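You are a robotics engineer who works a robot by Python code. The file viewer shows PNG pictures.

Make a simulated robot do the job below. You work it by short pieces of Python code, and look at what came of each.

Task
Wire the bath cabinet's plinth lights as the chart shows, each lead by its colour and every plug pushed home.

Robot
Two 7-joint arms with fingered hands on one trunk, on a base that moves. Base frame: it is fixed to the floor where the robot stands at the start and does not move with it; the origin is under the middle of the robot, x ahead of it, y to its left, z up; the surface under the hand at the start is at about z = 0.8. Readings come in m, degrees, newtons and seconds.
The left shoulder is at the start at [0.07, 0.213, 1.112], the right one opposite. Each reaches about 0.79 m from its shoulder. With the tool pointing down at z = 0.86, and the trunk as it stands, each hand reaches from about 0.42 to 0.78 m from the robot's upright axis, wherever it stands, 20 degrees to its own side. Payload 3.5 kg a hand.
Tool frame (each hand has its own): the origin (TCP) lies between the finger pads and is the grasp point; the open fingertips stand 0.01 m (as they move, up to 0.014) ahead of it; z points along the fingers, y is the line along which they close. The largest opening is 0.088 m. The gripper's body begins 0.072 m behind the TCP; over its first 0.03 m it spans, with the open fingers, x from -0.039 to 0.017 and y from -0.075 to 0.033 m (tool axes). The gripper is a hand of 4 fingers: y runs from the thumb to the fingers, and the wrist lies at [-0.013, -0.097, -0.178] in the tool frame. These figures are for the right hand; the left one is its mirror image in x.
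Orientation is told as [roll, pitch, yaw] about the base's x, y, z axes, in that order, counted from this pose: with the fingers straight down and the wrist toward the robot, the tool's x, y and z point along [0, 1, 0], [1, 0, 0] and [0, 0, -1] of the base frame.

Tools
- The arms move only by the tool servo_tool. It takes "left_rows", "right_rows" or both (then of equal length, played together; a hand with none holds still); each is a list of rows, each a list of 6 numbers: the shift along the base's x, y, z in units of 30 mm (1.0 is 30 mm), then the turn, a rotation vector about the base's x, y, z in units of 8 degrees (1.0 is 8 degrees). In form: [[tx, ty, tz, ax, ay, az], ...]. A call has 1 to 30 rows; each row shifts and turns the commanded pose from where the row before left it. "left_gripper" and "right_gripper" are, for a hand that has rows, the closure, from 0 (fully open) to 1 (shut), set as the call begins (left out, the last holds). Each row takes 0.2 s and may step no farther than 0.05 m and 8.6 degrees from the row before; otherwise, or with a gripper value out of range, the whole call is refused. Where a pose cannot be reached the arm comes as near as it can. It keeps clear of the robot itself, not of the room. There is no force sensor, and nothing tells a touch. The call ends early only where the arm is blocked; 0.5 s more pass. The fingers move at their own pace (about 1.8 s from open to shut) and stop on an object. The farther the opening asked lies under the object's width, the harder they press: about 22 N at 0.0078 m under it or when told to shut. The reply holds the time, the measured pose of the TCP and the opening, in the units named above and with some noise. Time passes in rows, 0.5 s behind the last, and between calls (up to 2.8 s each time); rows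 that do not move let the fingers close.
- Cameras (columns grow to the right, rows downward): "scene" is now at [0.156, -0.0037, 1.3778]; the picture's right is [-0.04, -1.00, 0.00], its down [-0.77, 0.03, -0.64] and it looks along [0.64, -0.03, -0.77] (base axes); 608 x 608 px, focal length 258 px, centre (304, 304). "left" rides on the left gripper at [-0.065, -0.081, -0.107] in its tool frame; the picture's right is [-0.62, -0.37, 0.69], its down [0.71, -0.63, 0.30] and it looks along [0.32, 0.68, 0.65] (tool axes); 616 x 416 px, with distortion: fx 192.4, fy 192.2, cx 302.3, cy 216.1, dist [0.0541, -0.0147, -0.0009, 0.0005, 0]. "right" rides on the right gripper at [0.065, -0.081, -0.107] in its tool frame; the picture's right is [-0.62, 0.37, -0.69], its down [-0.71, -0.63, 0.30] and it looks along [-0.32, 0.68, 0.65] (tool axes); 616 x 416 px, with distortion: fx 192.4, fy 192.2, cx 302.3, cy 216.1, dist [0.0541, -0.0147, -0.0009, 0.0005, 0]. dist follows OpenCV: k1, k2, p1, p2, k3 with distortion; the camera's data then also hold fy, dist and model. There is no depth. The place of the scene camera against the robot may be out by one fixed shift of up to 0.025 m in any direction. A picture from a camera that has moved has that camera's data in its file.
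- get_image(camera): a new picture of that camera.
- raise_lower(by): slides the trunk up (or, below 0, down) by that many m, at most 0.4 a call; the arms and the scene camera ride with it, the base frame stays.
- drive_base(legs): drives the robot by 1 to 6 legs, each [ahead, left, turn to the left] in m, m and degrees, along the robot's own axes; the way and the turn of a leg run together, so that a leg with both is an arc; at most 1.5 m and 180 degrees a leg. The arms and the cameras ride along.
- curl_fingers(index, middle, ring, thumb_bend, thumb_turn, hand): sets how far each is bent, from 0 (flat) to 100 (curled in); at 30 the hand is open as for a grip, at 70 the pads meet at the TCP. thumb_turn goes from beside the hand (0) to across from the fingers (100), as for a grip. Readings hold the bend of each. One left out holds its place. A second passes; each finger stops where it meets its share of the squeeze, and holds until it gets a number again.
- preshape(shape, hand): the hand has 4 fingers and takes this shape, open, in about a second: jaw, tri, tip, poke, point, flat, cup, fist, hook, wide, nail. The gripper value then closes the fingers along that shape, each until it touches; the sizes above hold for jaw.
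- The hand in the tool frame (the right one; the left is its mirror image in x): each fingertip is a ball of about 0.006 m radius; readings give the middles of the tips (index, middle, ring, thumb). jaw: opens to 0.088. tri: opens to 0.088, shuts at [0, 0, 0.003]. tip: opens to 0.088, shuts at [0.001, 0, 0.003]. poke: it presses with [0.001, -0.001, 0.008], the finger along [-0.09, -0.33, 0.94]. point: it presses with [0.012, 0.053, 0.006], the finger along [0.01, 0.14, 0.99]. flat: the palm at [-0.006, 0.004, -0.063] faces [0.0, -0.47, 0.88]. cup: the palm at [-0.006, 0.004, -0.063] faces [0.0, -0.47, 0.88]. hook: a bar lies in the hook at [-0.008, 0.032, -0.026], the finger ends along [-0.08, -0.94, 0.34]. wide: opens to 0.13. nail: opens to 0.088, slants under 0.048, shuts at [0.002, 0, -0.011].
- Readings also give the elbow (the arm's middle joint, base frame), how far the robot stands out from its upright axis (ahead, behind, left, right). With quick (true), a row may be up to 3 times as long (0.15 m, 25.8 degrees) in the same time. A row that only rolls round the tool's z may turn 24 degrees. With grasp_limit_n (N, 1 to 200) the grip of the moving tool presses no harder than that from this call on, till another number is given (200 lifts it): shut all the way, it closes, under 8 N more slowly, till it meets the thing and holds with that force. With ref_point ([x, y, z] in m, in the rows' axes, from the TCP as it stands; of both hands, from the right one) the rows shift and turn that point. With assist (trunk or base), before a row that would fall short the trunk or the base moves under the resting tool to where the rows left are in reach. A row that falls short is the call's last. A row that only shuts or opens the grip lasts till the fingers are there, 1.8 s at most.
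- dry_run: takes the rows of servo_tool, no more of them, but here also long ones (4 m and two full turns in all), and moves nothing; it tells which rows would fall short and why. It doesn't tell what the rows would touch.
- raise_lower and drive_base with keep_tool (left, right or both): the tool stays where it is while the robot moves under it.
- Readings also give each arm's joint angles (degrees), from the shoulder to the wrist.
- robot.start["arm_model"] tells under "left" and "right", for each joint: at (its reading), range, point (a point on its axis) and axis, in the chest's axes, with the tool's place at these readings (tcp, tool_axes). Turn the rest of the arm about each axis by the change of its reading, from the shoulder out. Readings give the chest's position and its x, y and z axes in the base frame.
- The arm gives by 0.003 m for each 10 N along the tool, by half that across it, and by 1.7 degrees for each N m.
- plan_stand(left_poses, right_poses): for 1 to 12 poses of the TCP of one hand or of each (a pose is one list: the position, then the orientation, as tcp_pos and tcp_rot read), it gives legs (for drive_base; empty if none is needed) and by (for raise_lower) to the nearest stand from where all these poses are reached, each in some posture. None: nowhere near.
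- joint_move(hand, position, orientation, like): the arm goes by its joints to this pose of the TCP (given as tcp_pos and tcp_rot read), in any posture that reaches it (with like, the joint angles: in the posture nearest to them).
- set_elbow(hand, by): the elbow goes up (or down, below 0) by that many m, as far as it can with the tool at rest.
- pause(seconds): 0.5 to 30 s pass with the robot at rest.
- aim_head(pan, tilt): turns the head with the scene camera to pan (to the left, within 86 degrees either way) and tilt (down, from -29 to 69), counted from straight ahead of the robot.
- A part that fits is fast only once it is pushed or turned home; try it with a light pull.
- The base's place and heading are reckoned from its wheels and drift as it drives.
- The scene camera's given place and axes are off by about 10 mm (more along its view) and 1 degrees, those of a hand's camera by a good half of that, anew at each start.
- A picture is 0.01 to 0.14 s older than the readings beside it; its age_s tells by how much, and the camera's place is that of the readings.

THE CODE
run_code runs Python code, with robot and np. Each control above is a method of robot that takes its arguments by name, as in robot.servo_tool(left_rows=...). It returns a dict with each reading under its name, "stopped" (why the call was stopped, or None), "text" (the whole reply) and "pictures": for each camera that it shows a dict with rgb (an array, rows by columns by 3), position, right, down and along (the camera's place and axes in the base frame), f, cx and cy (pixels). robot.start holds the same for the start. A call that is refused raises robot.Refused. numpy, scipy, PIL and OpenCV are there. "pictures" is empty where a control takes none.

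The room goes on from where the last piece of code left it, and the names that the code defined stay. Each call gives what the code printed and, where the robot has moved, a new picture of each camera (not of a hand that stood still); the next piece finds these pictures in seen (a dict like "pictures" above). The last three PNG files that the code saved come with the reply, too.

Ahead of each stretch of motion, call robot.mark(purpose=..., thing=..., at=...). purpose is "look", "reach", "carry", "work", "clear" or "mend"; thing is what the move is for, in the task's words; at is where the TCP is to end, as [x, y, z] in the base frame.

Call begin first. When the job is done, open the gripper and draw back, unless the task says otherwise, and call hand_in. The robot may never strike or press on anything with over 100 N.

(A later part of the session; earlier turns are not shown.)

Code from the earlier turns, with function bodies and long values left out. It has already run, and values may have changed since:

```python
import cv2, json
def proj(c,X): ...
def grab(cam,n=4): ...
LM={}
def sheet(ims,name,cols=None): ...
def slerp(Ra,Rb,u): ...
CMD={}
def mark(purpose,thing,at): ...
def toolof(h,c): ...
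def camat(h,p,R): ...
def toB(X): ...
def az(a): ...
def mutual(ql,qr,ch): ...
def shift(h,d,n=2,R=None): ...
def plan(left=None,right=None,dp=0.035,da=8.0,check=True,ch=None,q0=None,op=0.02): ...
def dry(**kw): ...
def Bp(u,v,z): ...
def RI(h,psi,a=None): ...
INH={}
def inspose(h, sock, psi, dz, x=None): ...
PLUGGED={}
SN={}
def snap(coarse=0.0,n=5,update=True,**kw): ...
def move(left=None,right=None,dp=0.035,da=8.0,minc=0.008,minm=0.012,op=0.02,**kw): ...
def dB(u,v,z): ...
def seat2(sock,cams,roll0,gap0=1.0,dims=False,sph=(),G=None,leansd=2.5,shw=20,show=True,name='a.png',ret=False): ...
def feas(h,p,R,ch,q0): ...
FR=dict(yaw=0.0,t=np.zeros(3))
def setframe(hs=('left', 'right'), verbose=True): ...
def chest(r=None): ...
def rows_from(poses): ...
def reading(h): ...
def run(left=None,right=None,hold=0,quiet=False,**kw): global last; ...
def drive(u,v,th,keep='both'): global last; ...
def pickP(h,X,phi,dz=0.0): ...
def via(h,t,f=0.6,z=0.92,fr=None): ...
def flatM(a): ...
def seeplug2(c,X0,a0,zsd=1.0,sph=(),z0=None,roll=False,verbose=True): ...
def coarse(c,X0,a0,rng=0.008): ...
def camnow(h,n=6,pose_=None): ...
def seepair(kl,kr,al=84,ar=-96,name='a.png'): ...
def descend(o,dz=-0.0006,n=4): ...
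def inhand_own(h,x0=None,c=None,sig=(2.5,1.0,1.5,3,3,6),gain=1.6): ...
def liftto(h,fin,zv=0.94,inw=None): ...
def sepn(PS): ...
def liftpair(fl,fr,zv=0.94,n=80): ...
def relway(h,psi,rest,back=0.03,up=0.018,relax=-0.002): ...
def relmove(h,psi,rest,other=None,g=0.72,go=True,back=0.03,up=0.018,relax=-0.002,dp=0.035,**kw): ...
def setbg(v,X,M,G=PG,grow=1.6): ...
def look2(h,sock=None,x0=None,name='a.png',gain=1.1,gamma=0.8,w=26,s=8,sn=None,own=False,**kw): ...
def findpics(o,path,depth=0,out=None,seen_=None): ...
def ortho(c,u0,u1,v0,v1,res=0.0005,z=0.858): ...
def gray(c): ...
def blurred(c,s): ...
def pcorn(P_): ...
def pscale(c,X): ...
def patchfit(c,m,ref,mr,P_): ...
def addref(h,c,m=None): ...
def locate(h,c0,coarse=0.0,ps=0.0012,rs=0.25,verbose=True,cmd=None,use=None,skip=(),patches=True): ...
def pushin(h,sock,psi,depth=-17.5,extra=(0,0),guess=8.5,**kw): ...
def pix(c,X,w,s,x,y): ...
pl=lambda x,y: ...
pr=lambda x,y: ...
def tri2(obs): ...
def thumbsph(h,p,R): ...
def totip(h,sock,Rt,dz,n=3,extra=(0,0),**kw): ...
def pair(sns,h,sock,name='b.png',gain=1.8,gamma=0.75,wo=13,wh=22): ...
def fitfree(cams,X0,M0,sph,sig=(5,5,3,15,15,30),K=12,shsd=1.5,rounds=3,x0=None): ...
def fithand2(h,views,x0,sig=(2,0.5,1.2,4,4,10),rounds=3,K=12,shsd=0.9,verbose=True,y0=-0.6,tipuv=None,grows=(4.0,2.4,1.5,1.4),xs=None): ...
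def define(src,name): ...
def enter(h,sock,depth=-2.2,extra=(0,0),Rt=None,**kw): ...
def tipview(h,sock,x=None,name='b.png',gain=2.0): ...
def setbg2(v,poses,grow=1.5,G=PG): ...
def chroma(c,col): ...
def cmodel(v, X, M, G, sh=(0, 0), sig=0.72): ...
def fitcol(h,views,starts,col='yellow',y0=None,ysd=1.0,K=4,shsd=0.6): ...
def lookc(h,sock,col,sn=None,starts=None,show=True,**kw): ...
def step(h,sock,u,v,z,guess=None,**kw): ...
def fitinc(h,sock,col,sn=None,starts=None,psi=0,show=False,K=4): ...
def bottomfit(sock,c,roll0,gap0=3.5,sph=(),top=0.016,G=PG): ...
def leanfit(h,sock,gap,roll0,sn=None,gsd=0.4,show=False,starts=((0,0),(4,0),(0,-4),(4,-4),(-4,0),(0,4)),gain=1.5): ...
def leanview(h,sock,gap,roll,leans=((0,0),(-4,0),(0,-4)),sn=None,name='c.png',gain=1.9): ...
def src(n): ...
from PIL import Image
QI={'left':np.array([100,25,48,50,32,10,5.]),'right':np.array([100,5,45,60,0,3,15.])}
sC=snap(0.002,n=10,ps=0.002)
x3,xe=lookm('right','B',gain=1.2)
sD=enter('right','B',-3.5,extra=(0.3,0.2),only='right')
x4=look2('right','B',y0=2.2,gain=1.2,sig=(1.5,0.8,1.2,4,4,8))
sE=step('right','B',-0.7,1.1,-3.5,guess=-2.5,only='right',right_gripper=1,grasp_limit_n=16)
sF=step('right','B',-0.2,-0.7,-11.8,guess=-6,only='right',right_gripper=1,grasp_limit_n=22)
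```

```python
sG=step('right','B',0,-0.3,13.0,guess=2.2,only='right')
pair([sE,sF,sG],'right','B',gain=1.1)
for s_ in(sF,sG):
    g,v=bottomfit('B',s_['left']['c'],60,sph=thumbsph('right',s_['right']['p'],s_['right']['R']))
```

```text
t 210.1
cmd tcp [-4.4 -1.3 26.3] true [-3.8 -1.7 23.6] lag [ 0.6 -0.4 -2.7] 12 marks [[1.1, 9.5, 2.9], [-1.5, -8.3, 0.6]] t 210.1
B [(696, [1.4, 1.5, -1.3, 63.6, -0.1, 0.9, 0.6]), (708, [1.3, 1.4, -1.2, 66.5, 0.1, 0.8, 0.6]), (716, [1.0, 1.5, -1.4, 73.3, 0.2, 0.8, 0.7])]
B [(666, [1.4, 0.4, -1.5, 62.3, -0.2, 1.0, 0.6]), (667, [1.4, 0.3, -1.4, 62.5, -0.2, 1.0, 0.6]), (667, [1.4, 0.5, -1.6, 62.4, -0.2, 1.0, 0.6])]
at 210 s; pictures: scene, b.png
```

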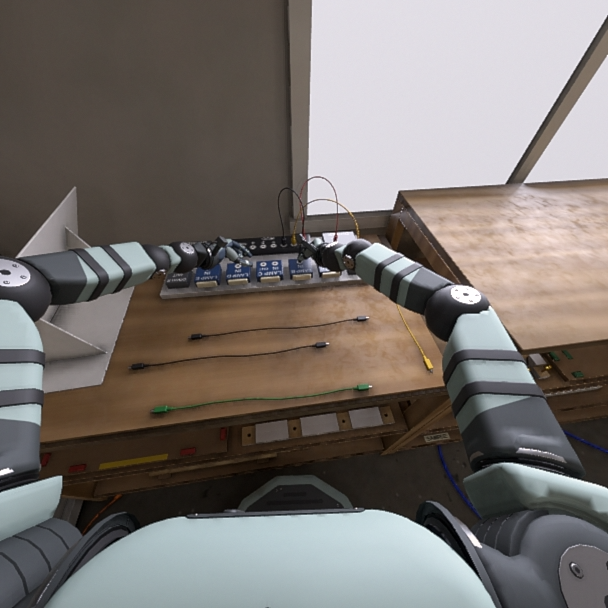

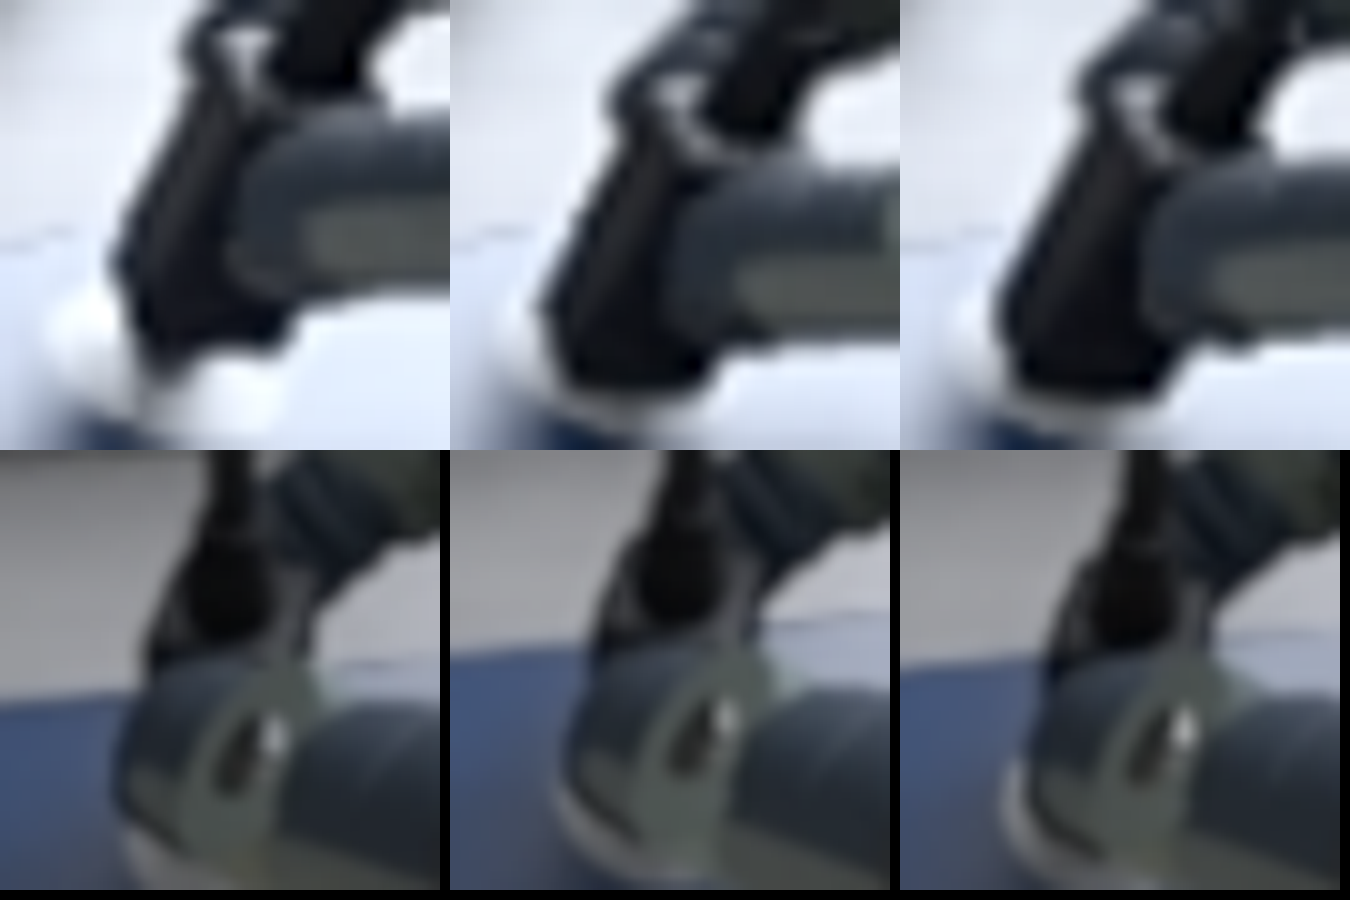

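```python
PLUGGED['B']='black';setframe()
tl=pickP('left',LM['bL'],84,0.022);tr=pickP('right',LM['bR'],-96,0.022)
p,R=CMD['right']
wr=[(Bp(0.87,-0.14,0.925),slerp(R,tr[1],0.5)),tr];wl=[via('left',tl,0.55,0.905),tl]
PS=relmove('right',60,wr,other=wl,back=0.03,up=0.02,relax=-0.0015,go=False)
```

```text
frame yaw -0.2 off at hands [[1.7, -4.0, -0.0], [0.7, -5.6, 0.7]] base [ 0.237  0.054 -5.398  1.1  ]
left rows 14 ikerr [0.    0.001] clear (0.032, 'table', 3, 14) end (0.032, 'table', 3) q [124, -16, 19, 110, 58, 10, 13] min [108, -16, 19, 71, -5, -6, -2] max [135, 27, 37, 110, 58, 10, 13]
right rows 14 ikerr [0.    0.002] clear (0.025, 'mods', 7, 1) end (0.032, 'table', 3) q [109, 5, 47, 97, 81, 31, -14] min [86, 5, 47, 54, 27, 16, -25] max [109, 29, 84, 97, 81, 33, -14]
mutual (0.029, 14)
every row is in reach
at 210 s; pictures: scene
```

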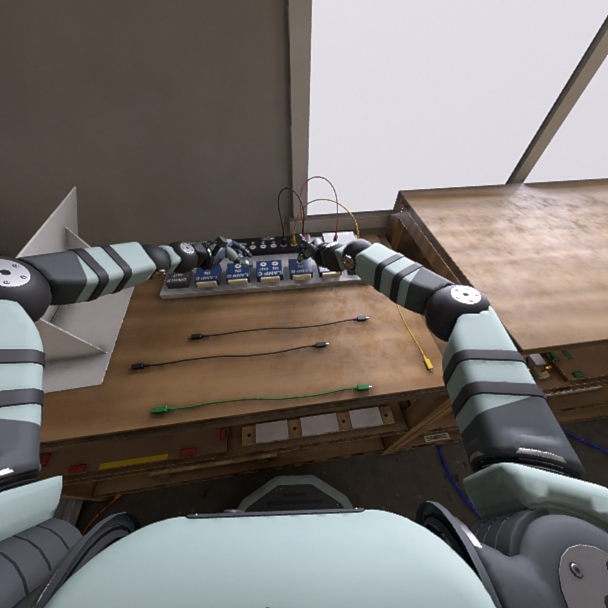

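```python
p,R=CMD['right']
mark('clear','black lead plug in LAMP B IN',p-az(60-6.4)*0.035+[0,0,0.02])
relmove('right',60,[],back=0.035,up=0.022,relax=-0.0015,only='right')
sH=snap(0.003,n=8,ps=0.003)
x=seat2('B',[SN['right']['c'],SN['left']['c']],60,1.0,name='c.png')
p,R=CMD['right']
wr=[(Bp(0.86,-0.145,0.92),slerp(R,tr[1],0.5)),tr]
mark('reach','black lead for LAMP A to hub 2: its two plugs',tr[0])
ok=move(wl,wr,op=0.035,left_gripper=0.72,right_gripper=0.72)
o=seepair('bL','bR')
```

```text
right rows 2 ikerr [0. 0.] clear (0.026, 'mods', 7, 1) end (0.037, 'mods', 7) q [88, 24, 84, 64, 29, 18, -17] min [86, 16, 83, 54, 27, 16, -18] max [88, 24, 84, 64, 29, 18, -17]
mutual (0.128, 0)
every row is in reach
left cmd B [0.9455 0.1026 0.9088] read-cmd [-0.   0.4 -0.5] rot [0.  0.1 0. ] tips [[-0.3, 18.6, 3.2], [-0.3, -18.6, 2.7]] q [108, 27, 37, 72, -5, -5, 2]
right cmd B [ 0.9592 -0.0771  0.9021] read-cmd [-0.2  0.5  1.9] rot [-0.1 -0.3 -0. ] tips [[0.7, 17.8, 2.8], [-0.6, -18.2, 2.4]] q [89, 24, 83, 66, 29, 18, -16]
t 211.4
left loc d [-0.2 -0.5 -0.1] [ 0.01  0.01 -0.03] sd [0.36 0.4  0.65] Co Ci h3 h2 cit cin-1 dn+1 hubn-1 rms 0.15
right loc d [-0.2 -0.2  2.4] [-0.08 -0.14  0.02] sd [0.17 0.15 0.34] Co Ci R DIM h4 h3 h2 cot cit bt dimt h4t h3t h2t bn+1 cin-1 cin+1 drivern+1 hubn-1 rms 0.17
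B gap 1.81 lean u 0.6 v -1.3 roll 62 sd [0.05 0.07 0.05] shift [0.02 0.11 0.75 0.22 0.43 0.57] {} cost 3360
left rows 13 ikerr [0.    0.001] clear (0.032, 'table', 3, 13) end (0.032, 'table', 3) q [123, -16, 19, 110, 58, 10, 13] min [108, -16, 19, 71, -5, -6, -2] max [135, 27, 37, 110, 58, 10, 13]
right rows 13 ikerr [0.    0.002] clear (0.032, 'table', 3, 13) end (0.032, 'table', 3) q [109, 5, 47, 97, 81, 31, -14] min [89, 5, 47, 65, 29, 18, -24] max [109, 28, 83, 97, 81, 33, -14]
mutual (0.029, 13)
every row is in reach
left cmd B [0.7612 0.2427 0.8426] read-cmd [-0.7  6.6  0.2] rot [ 0.  -0.   0.1] tips [[-0.3, 18.6, 3.2], [-0.3, -18.6, 2.7]] q [123, -13, 21, 111, 62, 12, 12]
right cmd B [ 0.7691 -0.1875  0.8426] read-cmd [-0.3 -1.  -0.5] rot [-0.   0.3  0.1] tips [[0.7, 17.8, 2.8], [-0.2, -19.1, 3.3]] q [112, 2, 42, 98, 77, 28, -12]
t 215.2
plug B [0.7596 0.2495 0.8184] moved [-0.6  0.   0. ] az 86.8 sd [0.05 0.07 0.01 0.16] roll -0.0 cost/px 1.9
plug B [ 0.767  -0.1891  0.8184] moved [-0.6  1.6  0. ] az -97.4 sd [0.03 0.05 0.01 0.09] roll 0.0 cost/px 2.98
at 215 s; pictures: scene, right, left, c.png, a.png
```

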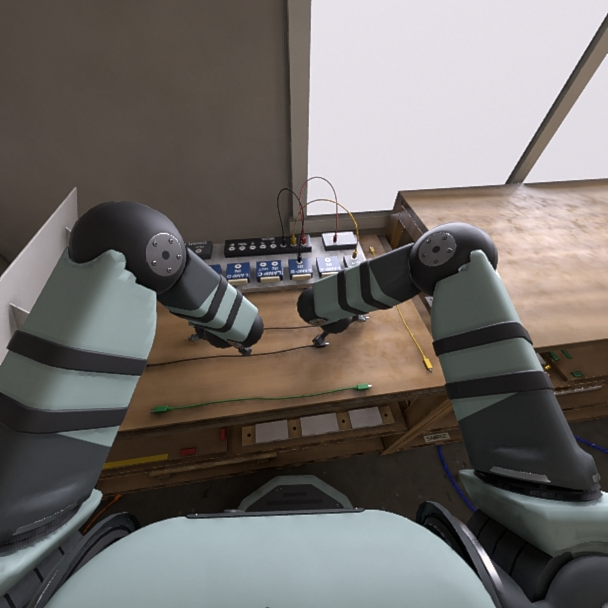

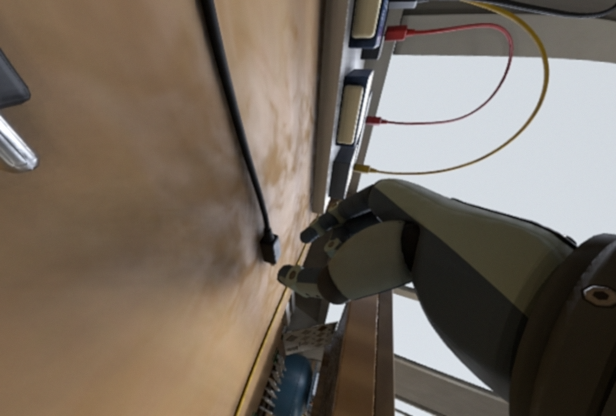

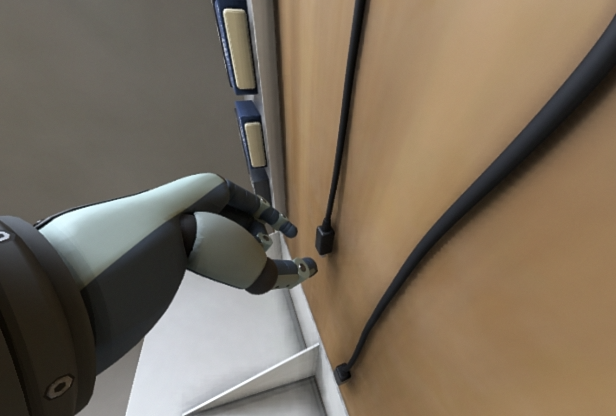

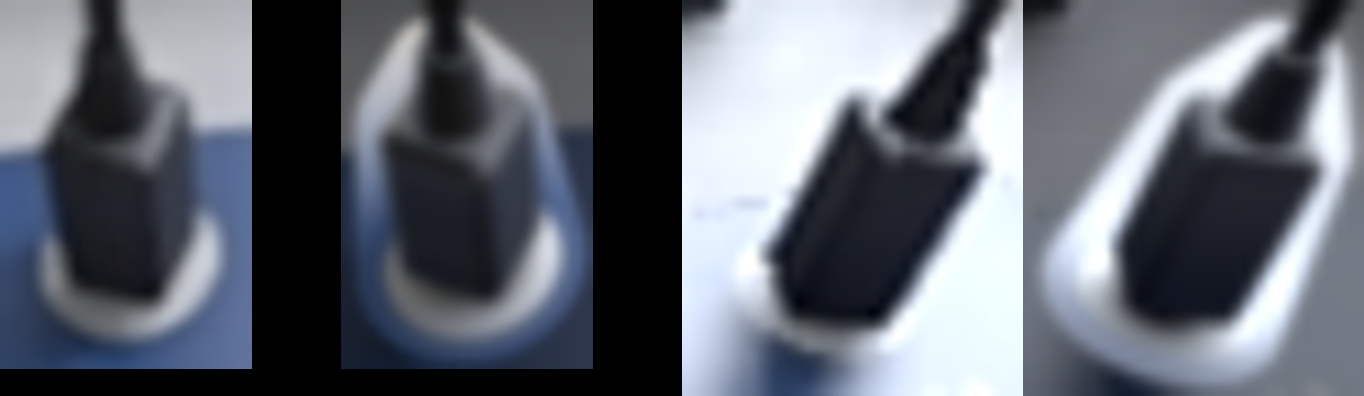

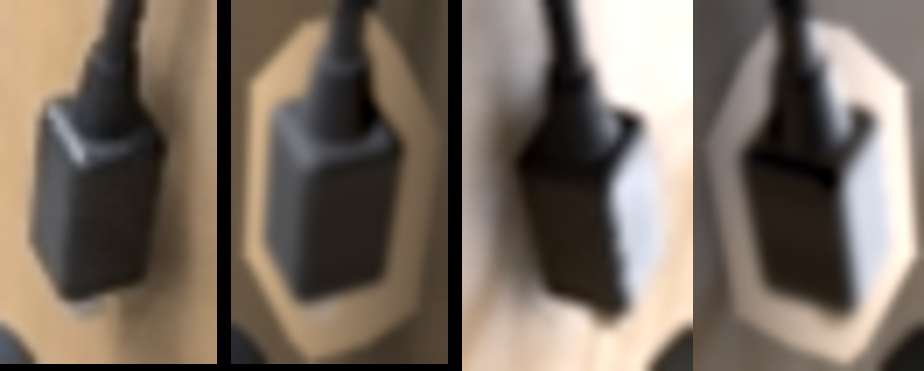

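```python
for i in range(3):
    print([ (toB(toolof(h,grab(h,1))[0]-FR['t'])).round(4) for h in('left','right')])
print(toB(CMD['left'][0]),toB(CMD['right'][0]));print(last['text'][:1500])
PS=descend(o,dz=-0.0012);dry(**PS)
```

```text
[array([0.7602, 0.247 , 0.8423]), array([ 0.7675, -0.1906,  0.8419])]
[array([0.7602, 0.247 , 0.8423]), array([ 0.7675, -0.1906,  0.8419])]
[array([0.7602, 0.247 , 0.8423]), array([ 0.7675, -0.1906,  0.8419])]
[0.7597 0.2492 0.8428] [ 0.7689 -0.1886  0.8421]
time: 215.2
left_tcp_pos: [0.7851, 0.1582, 0.8437]
left_tcp_rot: [42.0, -2.5, -6.2]
left_width: 0.0271
left_shape: tip
left_bend: [58.0, 94.0, 95.0, 58.0, 100.0]
left_fingertips: [[-0.0003, 0.0186, 0.0032], [0.0075, -0.0045, -0.0405], [0.0211, -0.0057, -0.046], [-0.0003, -0.0186, 0.0027]]
left_joint angles: [122.9, -12.8, 21.0, 110.6, 61.6, 12.3, 12.1]
left_elbow: [0.5924, 0.0937, 1.2332]
right_tcp_pos: [0.7443, -0.2779, 0.8427]
right_tcp_rot: [-42.1, -2.2, -6.1]
right_width: 0.0237
right_shape: tip
right_bend: [59.0, 93.0, 95.0, 60.0, 100.0]
right_fingertips: [[0.0007, 0.0178, 0.0028], [-0.0087, -0.0035, -0.0401], [-0.0206, -0.0067, -0.0468], [-0.0002, -0.0191, 0.0033]]
right_joint angles: [111.8, 2.0, 42.4, 98.2, 76.7, 28.0, -11.8]
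right_elbow: [0.5495, -0.2479, 1.189]
left joints allow a turn about the tool's z of: [250.0, -30.0]
right joints allow a turn about the tool's z of: [30.0, -170.0]
trunk travel left (down, up): [-0.664, 0.176]
robot x, y, heading: [0.2434, 0.0247, -12.1]
stands out: [0.588, 0.265, 0.276, 0.28]
chest position: [0.249, 0.023, 1.0997]
chest axes: [[0.9783, -0.2071, -0.0037], [0.2071, 0.9783, 0.0], [0.0036, -0.0008, 1.0]]
head pan, tilt: [-2.3, 50.1]
left go [  0.2  -6.6 -23.4]
right go [ -1.9   6.5 -22.7]
every row is in reach
at 215 s; pictures: scene
```

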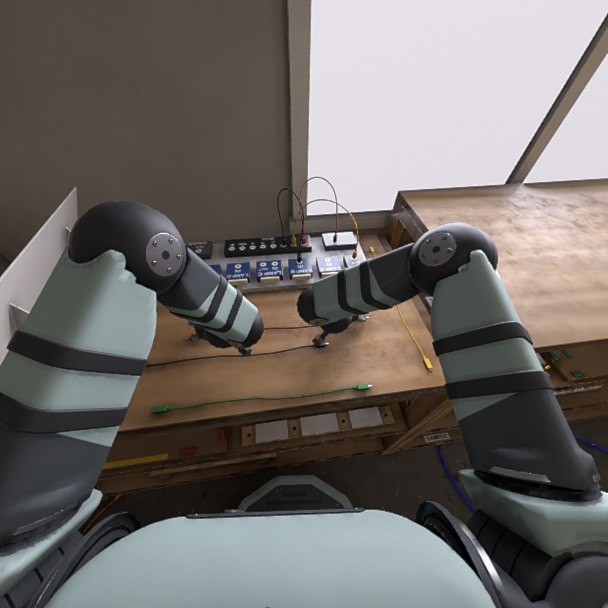

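```python
run(**PS)
define('''
def expect(o,name='a.png'):
    ims=[]
    for h,(X,a) in o.items():
        p,R=reading(h);c=camat(h,(p+CMD[h][0])/2,slerp(CMD[h][1],R,0.4));c['rgb']=grab(h,6)['rgb'];c2=dict(camat(h,*CMD[h]));c2['rgb']=c['rgb']
        ims.append(overlay(c,[],'',around(c2,X,24),9,gain=2.0,gamma=0.7,ret=True))
        ims.append(overlay(c2,[plugparts(c2,X,flatM(a),GG)],'cmd',around(c2,X,24),9,gain=2.0,gamma=0.7,ret=True))
        print(h,'read-cmd B',(toB(p-CMD[h][0])*1000).round(1))
    sheet(ims,name,2)
''','expect')
expect(o)
```

```text
left cmd B [0.7599 0.2425 0.8194] read-cmd [-0.5 -5.2  0.8] rot [ 0.1  0.1 -0.1] tips [[-0.3, 18.6, 3.2], [0.8, -17.7, 1.9]] q [117, -13, 23, 105, 66, 11, 13]
right cmd B [ 0.767  -0.1821  0.8194] read-cmd [0.4 2.1 1.4] rot [-0.2 -0.2  0.1] tips [[0.7, 17.8, 2.8], [-1.8, -19.0, 3.0]] q [111, -5, 36, 96, 73, 25, -6]
t 216.5
left read-cmd B [ 0.  -5.2  0.8]
right read-cmd B [0.1 2.2 1.4]
at 216 s; pictures: scene, right, left, a.png
```

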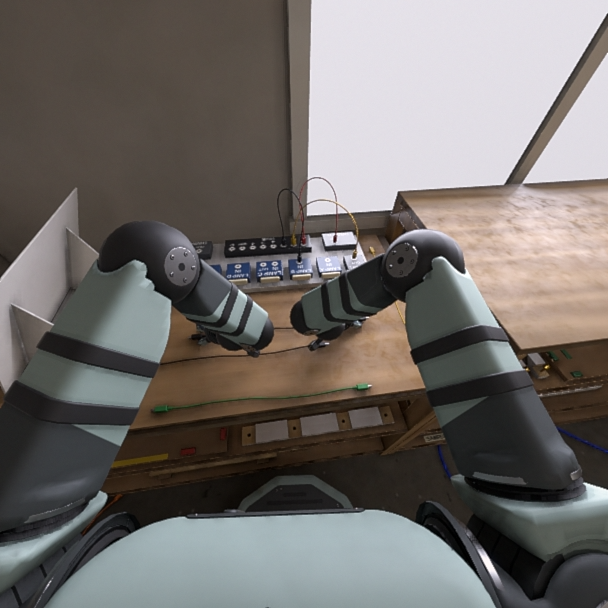

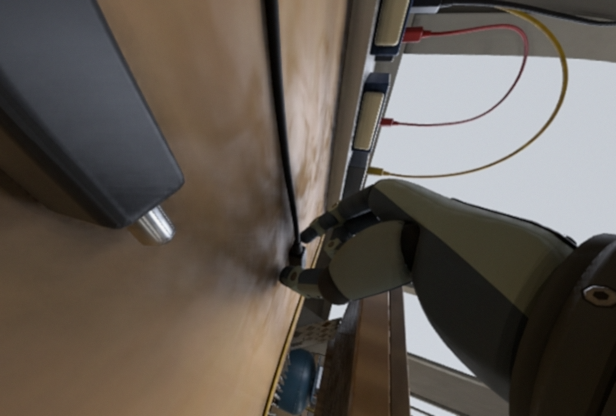

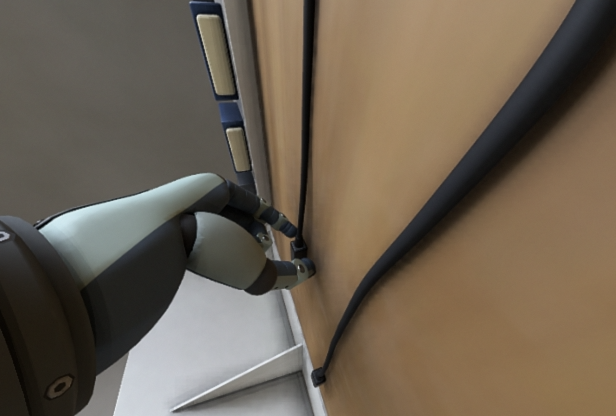

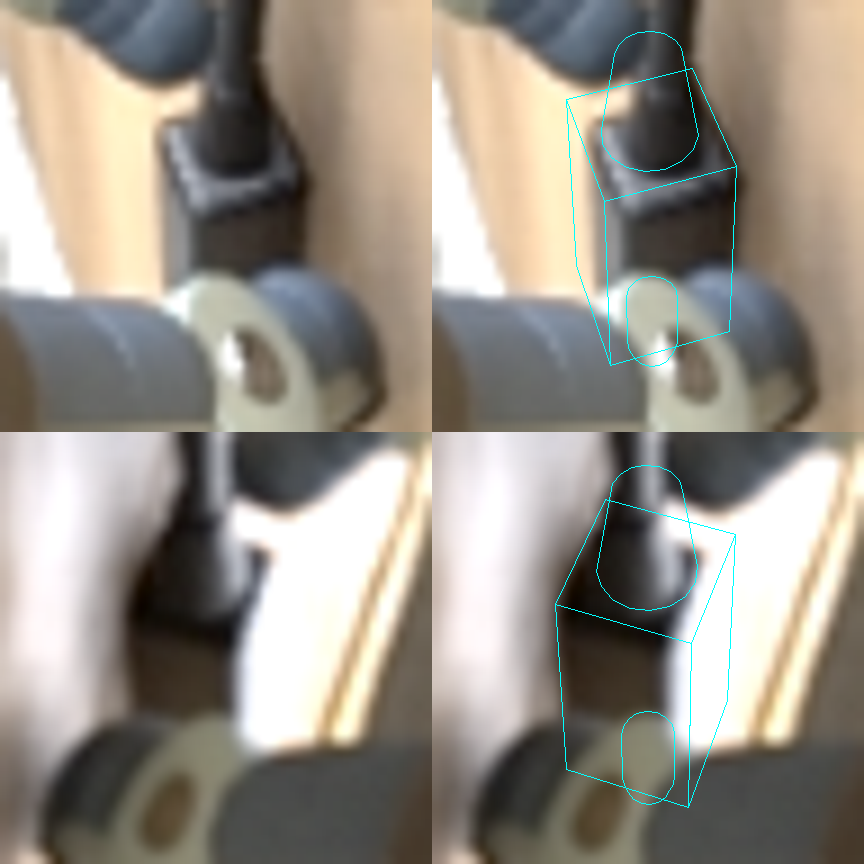

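```python
run(left=shift('left',dB(0,4.3,-0.8),1),right=shift('right',dB(0,-1.3,-0.9),1),quiet=True)
run(hold=3,left_gripper=1,right_gripper=1,grasp_limit_n=10)
CMD['left']=(CMD['left'][0]+dB(0,-4.5,0.8),CMD['left'][1]);CMD['right']=(CMD['right'][0]+dB(0,1.5,1),CMD['right'][1])
ims=[]
for h in('left','right'):
    x,im=inhand_own(h,gain=2.2);INH[h]=x;ims.append(im)
sheet(ims,'a.png',2)
```

```text
t 217.2
left cmd B [0.7599 0.2468 0.8186] read-cmd [ 2.3 -4.5  2. ] rot [ 0.3 -0.4 -0.1] tips [[-1.2, 11.2, 4.2], [1.3, -8.7, 3.1]] q [117, -13, 22, 105, 66, 12, 13]
right cmd B [ 0.767  -0.1834  0.8185] read-cmd [0.9 0.6 2.5] rot [-0.3 -0.5  0.1] tips [[-0.2, 9.6, 4.0], [-1.6, -9.7, 2.4]] q [111, -5, 36, 96, 72, 25, -6]
t 218.7
left [ 3.7 -0.   0.1 40.6  0.2 -1. ] -239
right [ 5.1 -0.6  1.  49.6 -4.6 -2.6] -238
at 219 s; pictures: scene, right, left, a.png
```

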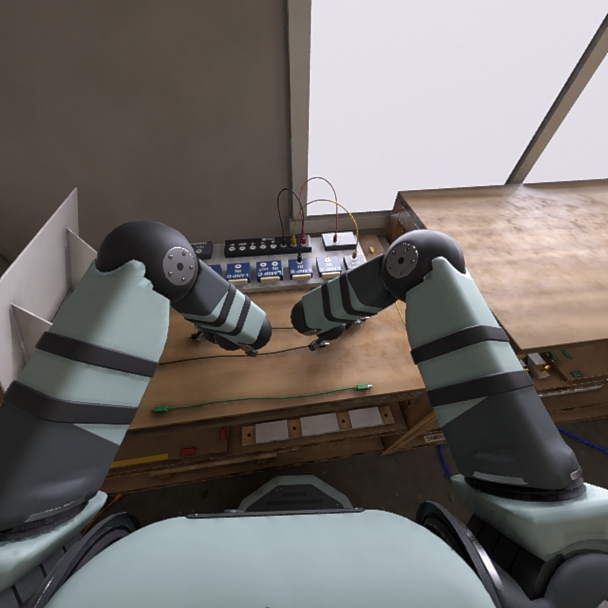

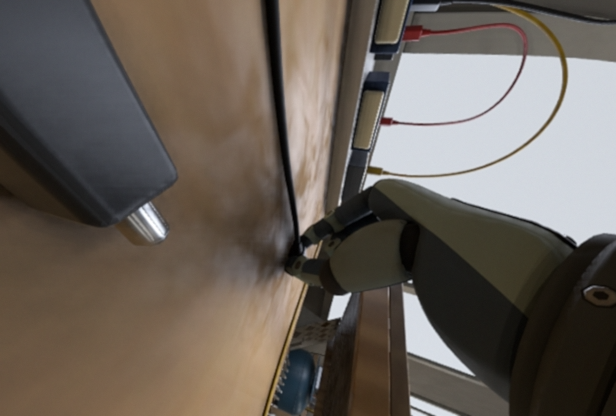

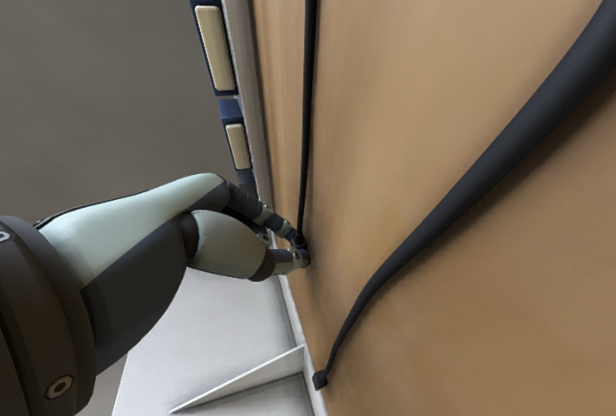

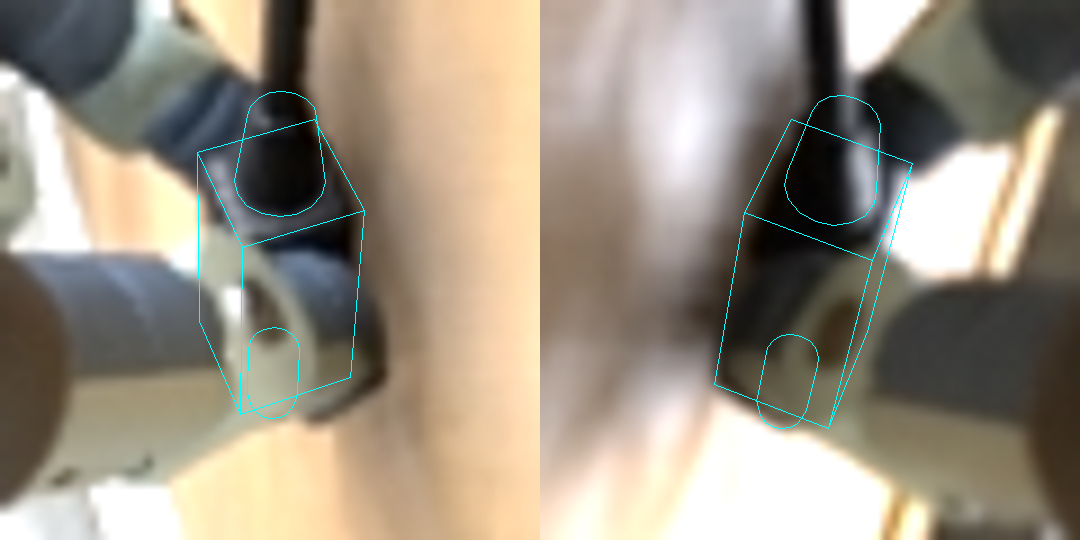

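```python
define('''
def elast(P0,P1,L=0.395,n=28,d0=(0,0,1),d1=(0,0,1),side=None,gw=0.0):
    P0=np.array(P0,float);P1=np.array(P1,float);ds=L/n;dv=P1-P0;D=np.linalg.norm(dv[:2]);e=np.r_[dv[:2]/D,0]
    def shape(th): return np.cumsum(np.c_[np.sin(th),np.cos(th)]*ds,0)
    def f(th):
        t=np.r_[0,th,np.pi];S=shape(th);return np.r_[np.diff(t)*np.r_[1.4,np.ones(n-1),1.4],(S[-1]-[D,dv[2]])*300]
    th=least_squares(f,np.pi*(0.5-0.5*np.cos(np.linspace(0,np.pi,n)))).x;S=np.vstack([[0,0],shape(th)])
    X=P0+np.outer(S[:,0],e)+np.outer(S[:,1],[0,0,1])
    if side: X=X+np.outer((S[:,1]/S[:,1].max())**2*side,np.cross([0,0,1],e))
    return X
''','elast')
top=lambda s:LM[s]+[0,0,0.034]
CAB={'red':elast(top('IN'),top('DRIVER')),'yL':elast(top('L'),top('DOORL')),'B':elast(top('h1'),top('B'))}
ims=[]
for c in(sH['left']['c'],sH['right']['c'],camnow('right')):
    im=np.clip(c['rgb']*1.3,0,255).astype(np.uint8).copy();im=cv2.resize(im,None,fx=1.6,fy=1.6)
    for X in CAB.values():
        for uv in proj(c,X): cv2.circle(im,tuple(int(round(t*1.6)) for t in uv),2,(0,255,255),-1)
    ims.append(im)
Image.fromarray(np.vstack(ims)).save('a.png')
```

```text
at 219 s; pictures: a.png
```

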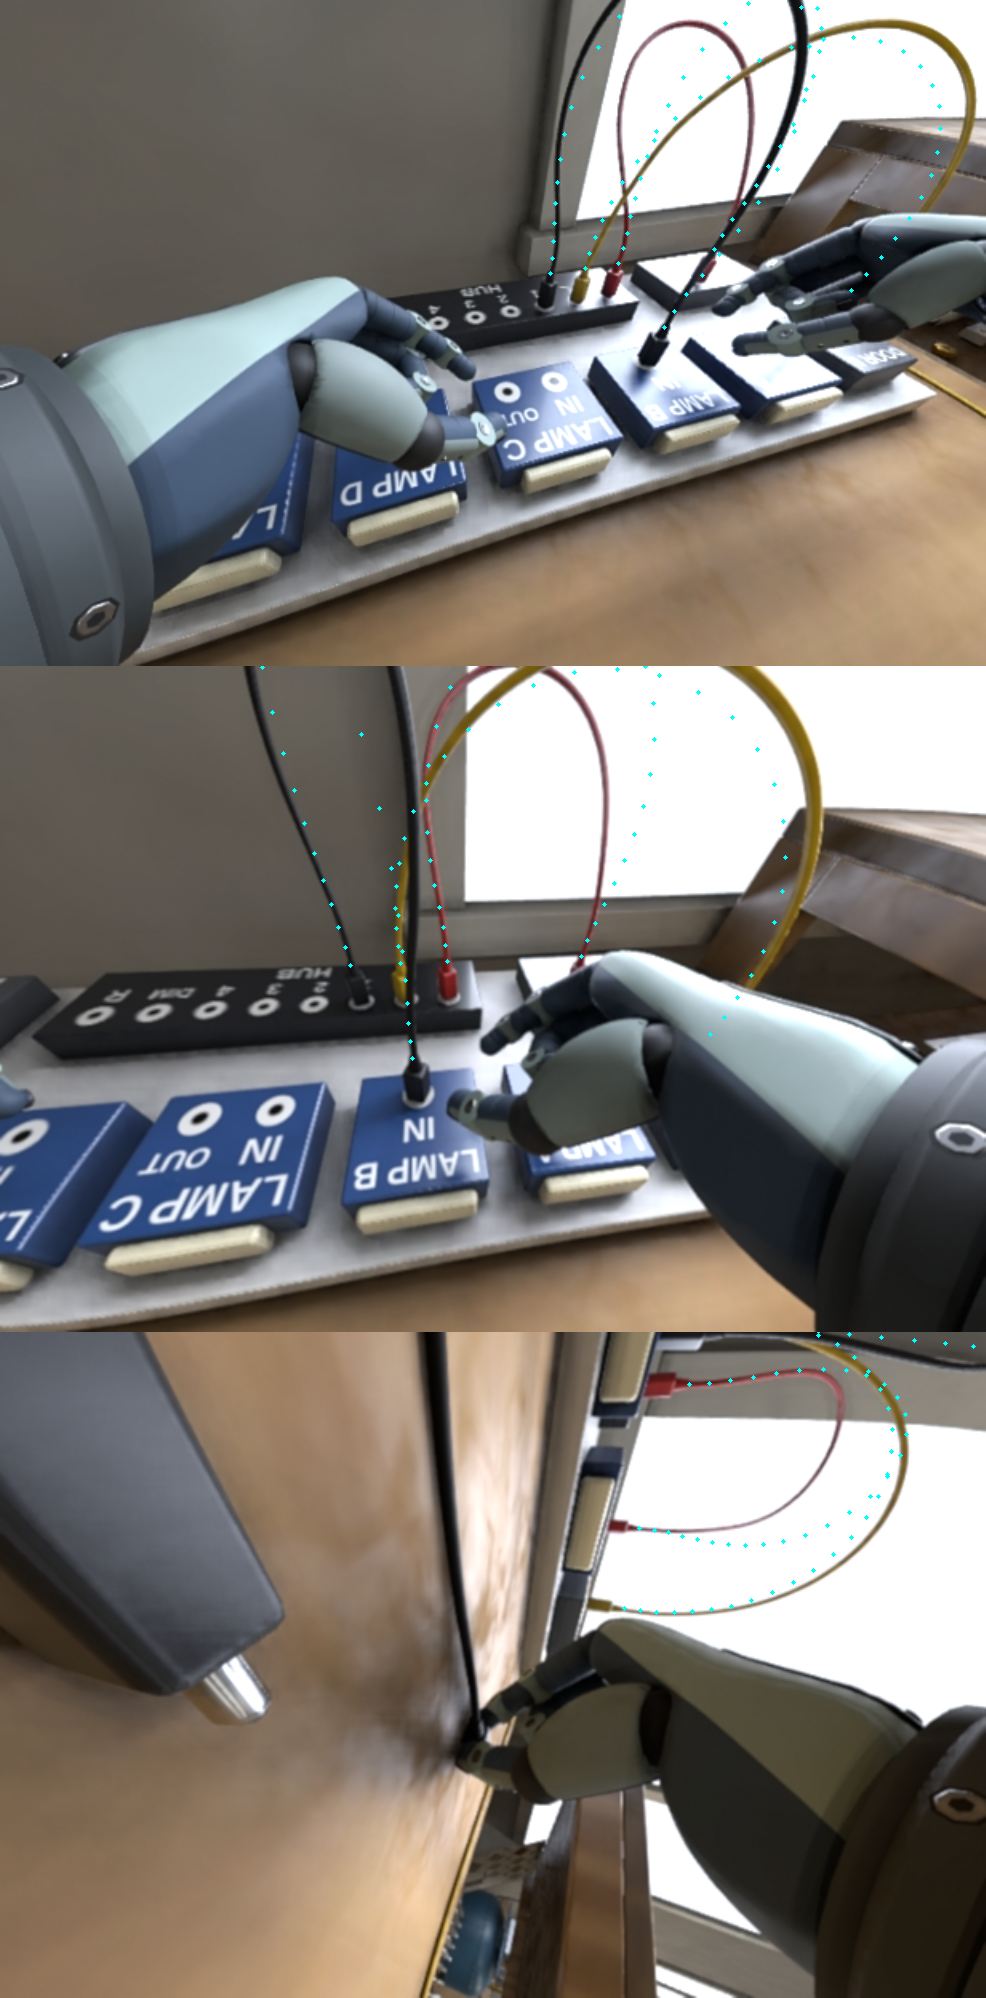

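```python
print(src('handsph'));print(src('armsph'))
CAB['red']=elast(top('IN'),top('DRIVER'),side=0.05);CAB['yL']=elast(top('L'),top('DOORL'),side=-0.015)
define('''
def cabpts():
    P=[];N=[]
    for k,X in CAB.items():
        Y=np.vstack([X[0]-[0,0,0.02],X[0]-[0,0,0.01],X,(X[1:]+X[:-1])/2,X[-1]-[0,0,0.01],X[-1]-[0,0,0.02]]);P.append(Y);N+=[k]*len(Y)
    return np.vstack(P),N
def cabclear(h,p,R,op=0.012,skip=0):
    X,r_=handsph(h,p,R,op);P,N=cabpts();D=np.linalg.norm(X[:,None]-P[None],axis=2)-r_[:,None]-0.002;D=D[skip:];i,j=np.unravel_index(D.argmin(),D.shape)
    return round(float(D.min()),3),N[j],int(i+skip)
''','cabclear')
```

```text
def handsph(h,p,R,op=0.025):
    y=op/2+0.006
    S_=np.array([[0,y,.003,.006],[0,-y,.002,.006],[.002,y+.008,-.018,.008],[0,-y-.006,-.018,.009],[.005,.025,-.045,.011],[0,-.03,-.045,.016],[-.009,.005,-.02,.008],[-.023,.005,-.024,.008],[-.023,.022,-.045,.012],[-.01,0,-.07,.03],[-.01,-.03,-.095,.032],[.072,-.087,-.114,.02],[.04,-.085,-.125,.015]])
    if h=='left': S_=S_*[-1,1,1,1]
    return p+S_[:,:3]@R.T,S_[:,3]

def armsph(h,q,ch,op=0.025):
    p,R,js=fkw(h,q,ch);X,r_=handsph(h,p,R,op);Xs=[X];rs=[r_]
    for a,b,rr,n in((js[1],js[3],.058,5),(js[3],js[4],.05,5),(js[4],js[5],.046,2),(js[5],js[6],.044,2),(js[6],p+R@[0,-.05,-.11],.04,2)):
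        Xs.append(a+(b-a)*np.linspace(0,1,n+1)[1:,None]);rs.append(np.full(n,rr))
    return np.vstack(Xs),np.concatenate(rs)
at 219 s; pictures: none, as the robot has not moved
```

```python
define('''
def cabclear(h,p,R,op=0.012,skip=0):
    X,r_=handsph(h,p,R,op)
    if h=='left': pass
    P,N=cabpts();D=np.linalg.norm(X[:,None]-P[None],axis=2)-r_[:,None]-0.002;D=D[skip:];i,j=np.unravel_index(D.argmin(),D.shape)
    return round(float(D.min()),3),N[j],int(i+skip)
''','cabclear')
INH['left']=np.array([5.4,1.0,0.5,42,0,0.]);INH['right']=np.array([5.8,0.0,0.8,43,0,0.])
for ps in(20,30,35,40,45,50,60): print('A',ps,cabclear('right',*inspose('right','A',ps,-0.008)),cabclear('right',*inspose('right','A',ps,0.02)))
for ps in(-45,-52,-58,-65,-72): print('h2',ps,cabclear('left',*inspose('left','h2',ps,-0.008)),cabclear('left',*inspose('left','h2',ps,0.02)))
ch=chest()
for u,v,ps in((0.93,0.01,-85),(0.92,0.0,-80),(0.905,-0.01,-80),(0.9,-0.02,-75)):
    fo=(Bp(u,v,0.905),RI('left',ps));a=feas('left',*fo,ch,QI['left']);b=feas('right',*inspose('right','A',40,-0.008),ch,QI['right'])
    cp=toB(camat('left',*fo)['position']-LM['A'])
    print(u,v,ps,a[0],a[2].round(),'mutual',mutual(a[1],b[1],ch),cabclear('left',*fo),'view az',np.degrees(np.arctan2(-cp[1],-cp[0])).round(),'dist',np.linalg.norm(cp).round(3),'uv',proj(camat('left',*fo),LM['A']).round())
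```

```text
A 20 (0.039, 'B', 11) (0.037, 'yL', 4)
A 30 (0.036, 'yL', 4) (0.031, 'yL', 4)
A 35 (0.034, 'yL', 8) (0.029, 'yL', 4)
A 40 (0.029, 'yL', 8) (0.027, 'yL', 4)
A 45 (0.025, 'yL', 8) (0.024, 'yL', 8)
A 50 (0.021, 'yL', 8) (0.018, 'yL', 9)
A 60 (0.011, 'yL', 9) (0.008, 'yL', 9)
h2 -45 (0.02, 'B', 1) (0.018, 'B', 11)
h2 -52 (0.021, 'B', 1) (0.021, 'B', 1)
h2 -58 (0.023, 'B', 1) (0.022, 'B', 1)
h2 -65 (0.024, 'B', 1) (0.024, 'B', 1)
h2 -72 (0.026, 'B', 1) (0.026, 'B', 1)
0.93 0.01 -85 True 42.0 mutual 0.105 (0.058, 'B', 0) view az -50.0 dist 0.275 uv [396. 215.]
0.92 0.0 -80 True 41.0 mutual 0.094 (0.058, 'B', 0) view az -45.0 dist 0.27 uv [394. 217.]
0.905 -0.01 -80 True 41.0 mutual 0.095 (0.064, 'B', 0) view az -40.0 dist 0.274 uv [380. 210.]
0.9 -0.02 -75 True 39.0 mutual 0.085 (0.065, 'B', 0) view az -35.0 dist 0.269 uv [380. 213.]
at 219 s; pictures: none, as the robot has not moved
```

```python
s_=src('plan').replace("        print('mutual'","        for h in PS: print(h,'cables',min(cabclear(h,*P_,op=op)+(i,) for i,P_ in enumerate(PS[h]) if i>0))\n        print('mutual'");define(s_,'plan')
fr=inspose('right','A',45,0.02);fl=(Bp(0.925,0.02,0.905),RI('left',-85))
kw=liftpair(fl,fr)
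PS=plan(**kw,op=0.012);dry(**PS)
```

```text
left rows 14 ikerr [0.    0.001] clear (0.025, 'table', 3, 1) end (0.038, 'mods', 7) q [106, 19, 44, 73, 3, 3, 4] min [106, -12, 22, 73, 3, 3, 1] max [136, 24, 44, 114, 65, 14, 12]
right rows 14 ikerr [0.    0.001] clear (0.025, 'table', 3, 1) end (0.041, 'mods', 7) q [100, 19, 57, 62, 25, 17, 13] min [100, -5, 36, 62, 25, 17, -8] max [122, 23, 57, 102, 72, 24, 13]
left cables (0.069, 'B', 0, 14)
right cables (0.023, 'yL', 4, 13)
mutual (0.007, 0)
every row is in reach
at 219 s; pictures: scene
```

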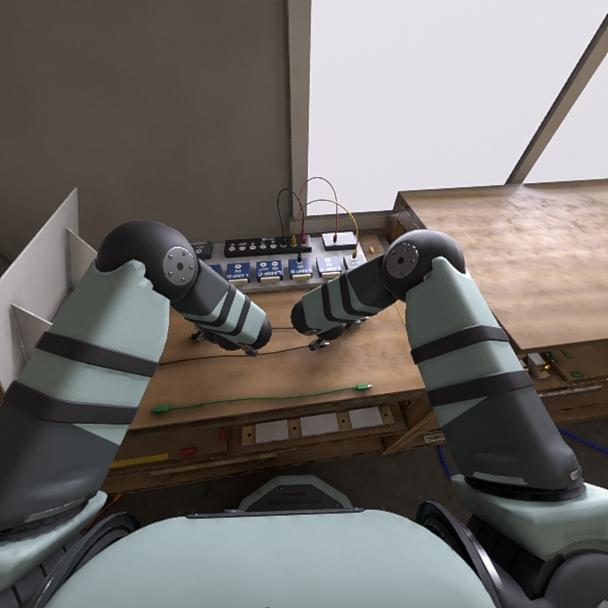

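```python
mark('carry','black lead: right plug to LAMP A IN',fr[0])
ok=move(**kw,op=0.012)
if ok:
    sA=snap(0.004,n=8,ps=0.003)
    x2,xe=lookm('right','A',gain=1.3)
    xl,im=inhand_own('left',x0=INH['left'],gain=2.0);sheet([im],'b.png')
```

```text
left rows 14 ikerr [0.    0.001] clear (0.025, 'table', 3, 1) end (0.038, 'mods', 7) q [106, 19, 44, 73, 3, 3, 4] min [106, -12, 22, 73, 3, 3, 1] max [136, 24, 44, 114, 65, 14, 12]
right rows 14 ikerr [0.    0.001] clear (0.025, 'table', 3, 1) end (0.041, 'mods', 7) q [100, 19, 57, 62, 25, 17, 13] min [100, -5, 36, 62, 25, 17, -8] max [122, 23, 57, 102, 72, 24, 13]
left cables (0.069, 'B', 0, 14)
right cables (0.023, 'yL', 4, 13)
mutual (0.007, 0)
every row is in reach
left cmd B [0.925 0.02  0.905] read-cmd [ 2.2 -3.   0.1] rot [ 0. -0. -0.] tips [[-0.9, 10.3, 4.2], [1.3, -8.7, 3.1]] q [106, 19, 44, 74, 3, 4, 4]
right cmd B [ 0.9781 -0.1372  0.9074] read-cmd [-1.4 -0.8 -2.2] rot [-0.1  0.1 -0.2] tips [[1.0, 8.6, 4.7], [-1.1, -11.5, 2.7]] q [104, 18, 51, 65, 24, 17, 18]
t 222.0
left loc d [ 2.  -2.5  0.1] [ 0.12 -0.06  0.03] sd [0.47 0.61 0.63] A h2 bn-1 hubn-1 rms 0.15
right loc d [-0.9 -0.  -2.8] [-0.06  0.15 -0.13] sd [0.37 0.33 0.65] h3 h2 bt h3t h2t an-1 bn-1 drivern-1 rms 0.28
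edge fit [ 8.6  0.5  1.3 43.2 -1.   1.1] [-21.1  -0.   24.6] y0 -1.4
  cost 2122 edge 358 [ 6.9 -1.   1.3 44.5 -0.1 -1.9] tip [-19.3  -1.1  23.8]
  cost 2220 edge 362 [ 7.1 -0.8  1.4 44.4  0.1 -1.3] tip [-19.4  -0.7  24. ]
  cost 2220 edge 360 [ 7.  -0.8  1.4 44.5  0.1 -1.5] tip [-19.3  -0.7  23.9]
  cost 2318 edge 366 [ 7.1 -0.8  1.5 44.5 -0.3 -0. ] tip [-19.4  -0.9  24.1]
edge tip-socket (u,v,z) mm [-0.59  0.39 14.4 ] lean deg [-0.7  0.8]
fit tip-socket (u,v,z) mm [-0.9   1.57 16.22] lean deg [0.8 1. ]
left [ 7.2  0.8  0.9 42.2 -2.7 -2.3] -302
at 223 s; pictures: scene, right, left, a.png, b.png
```

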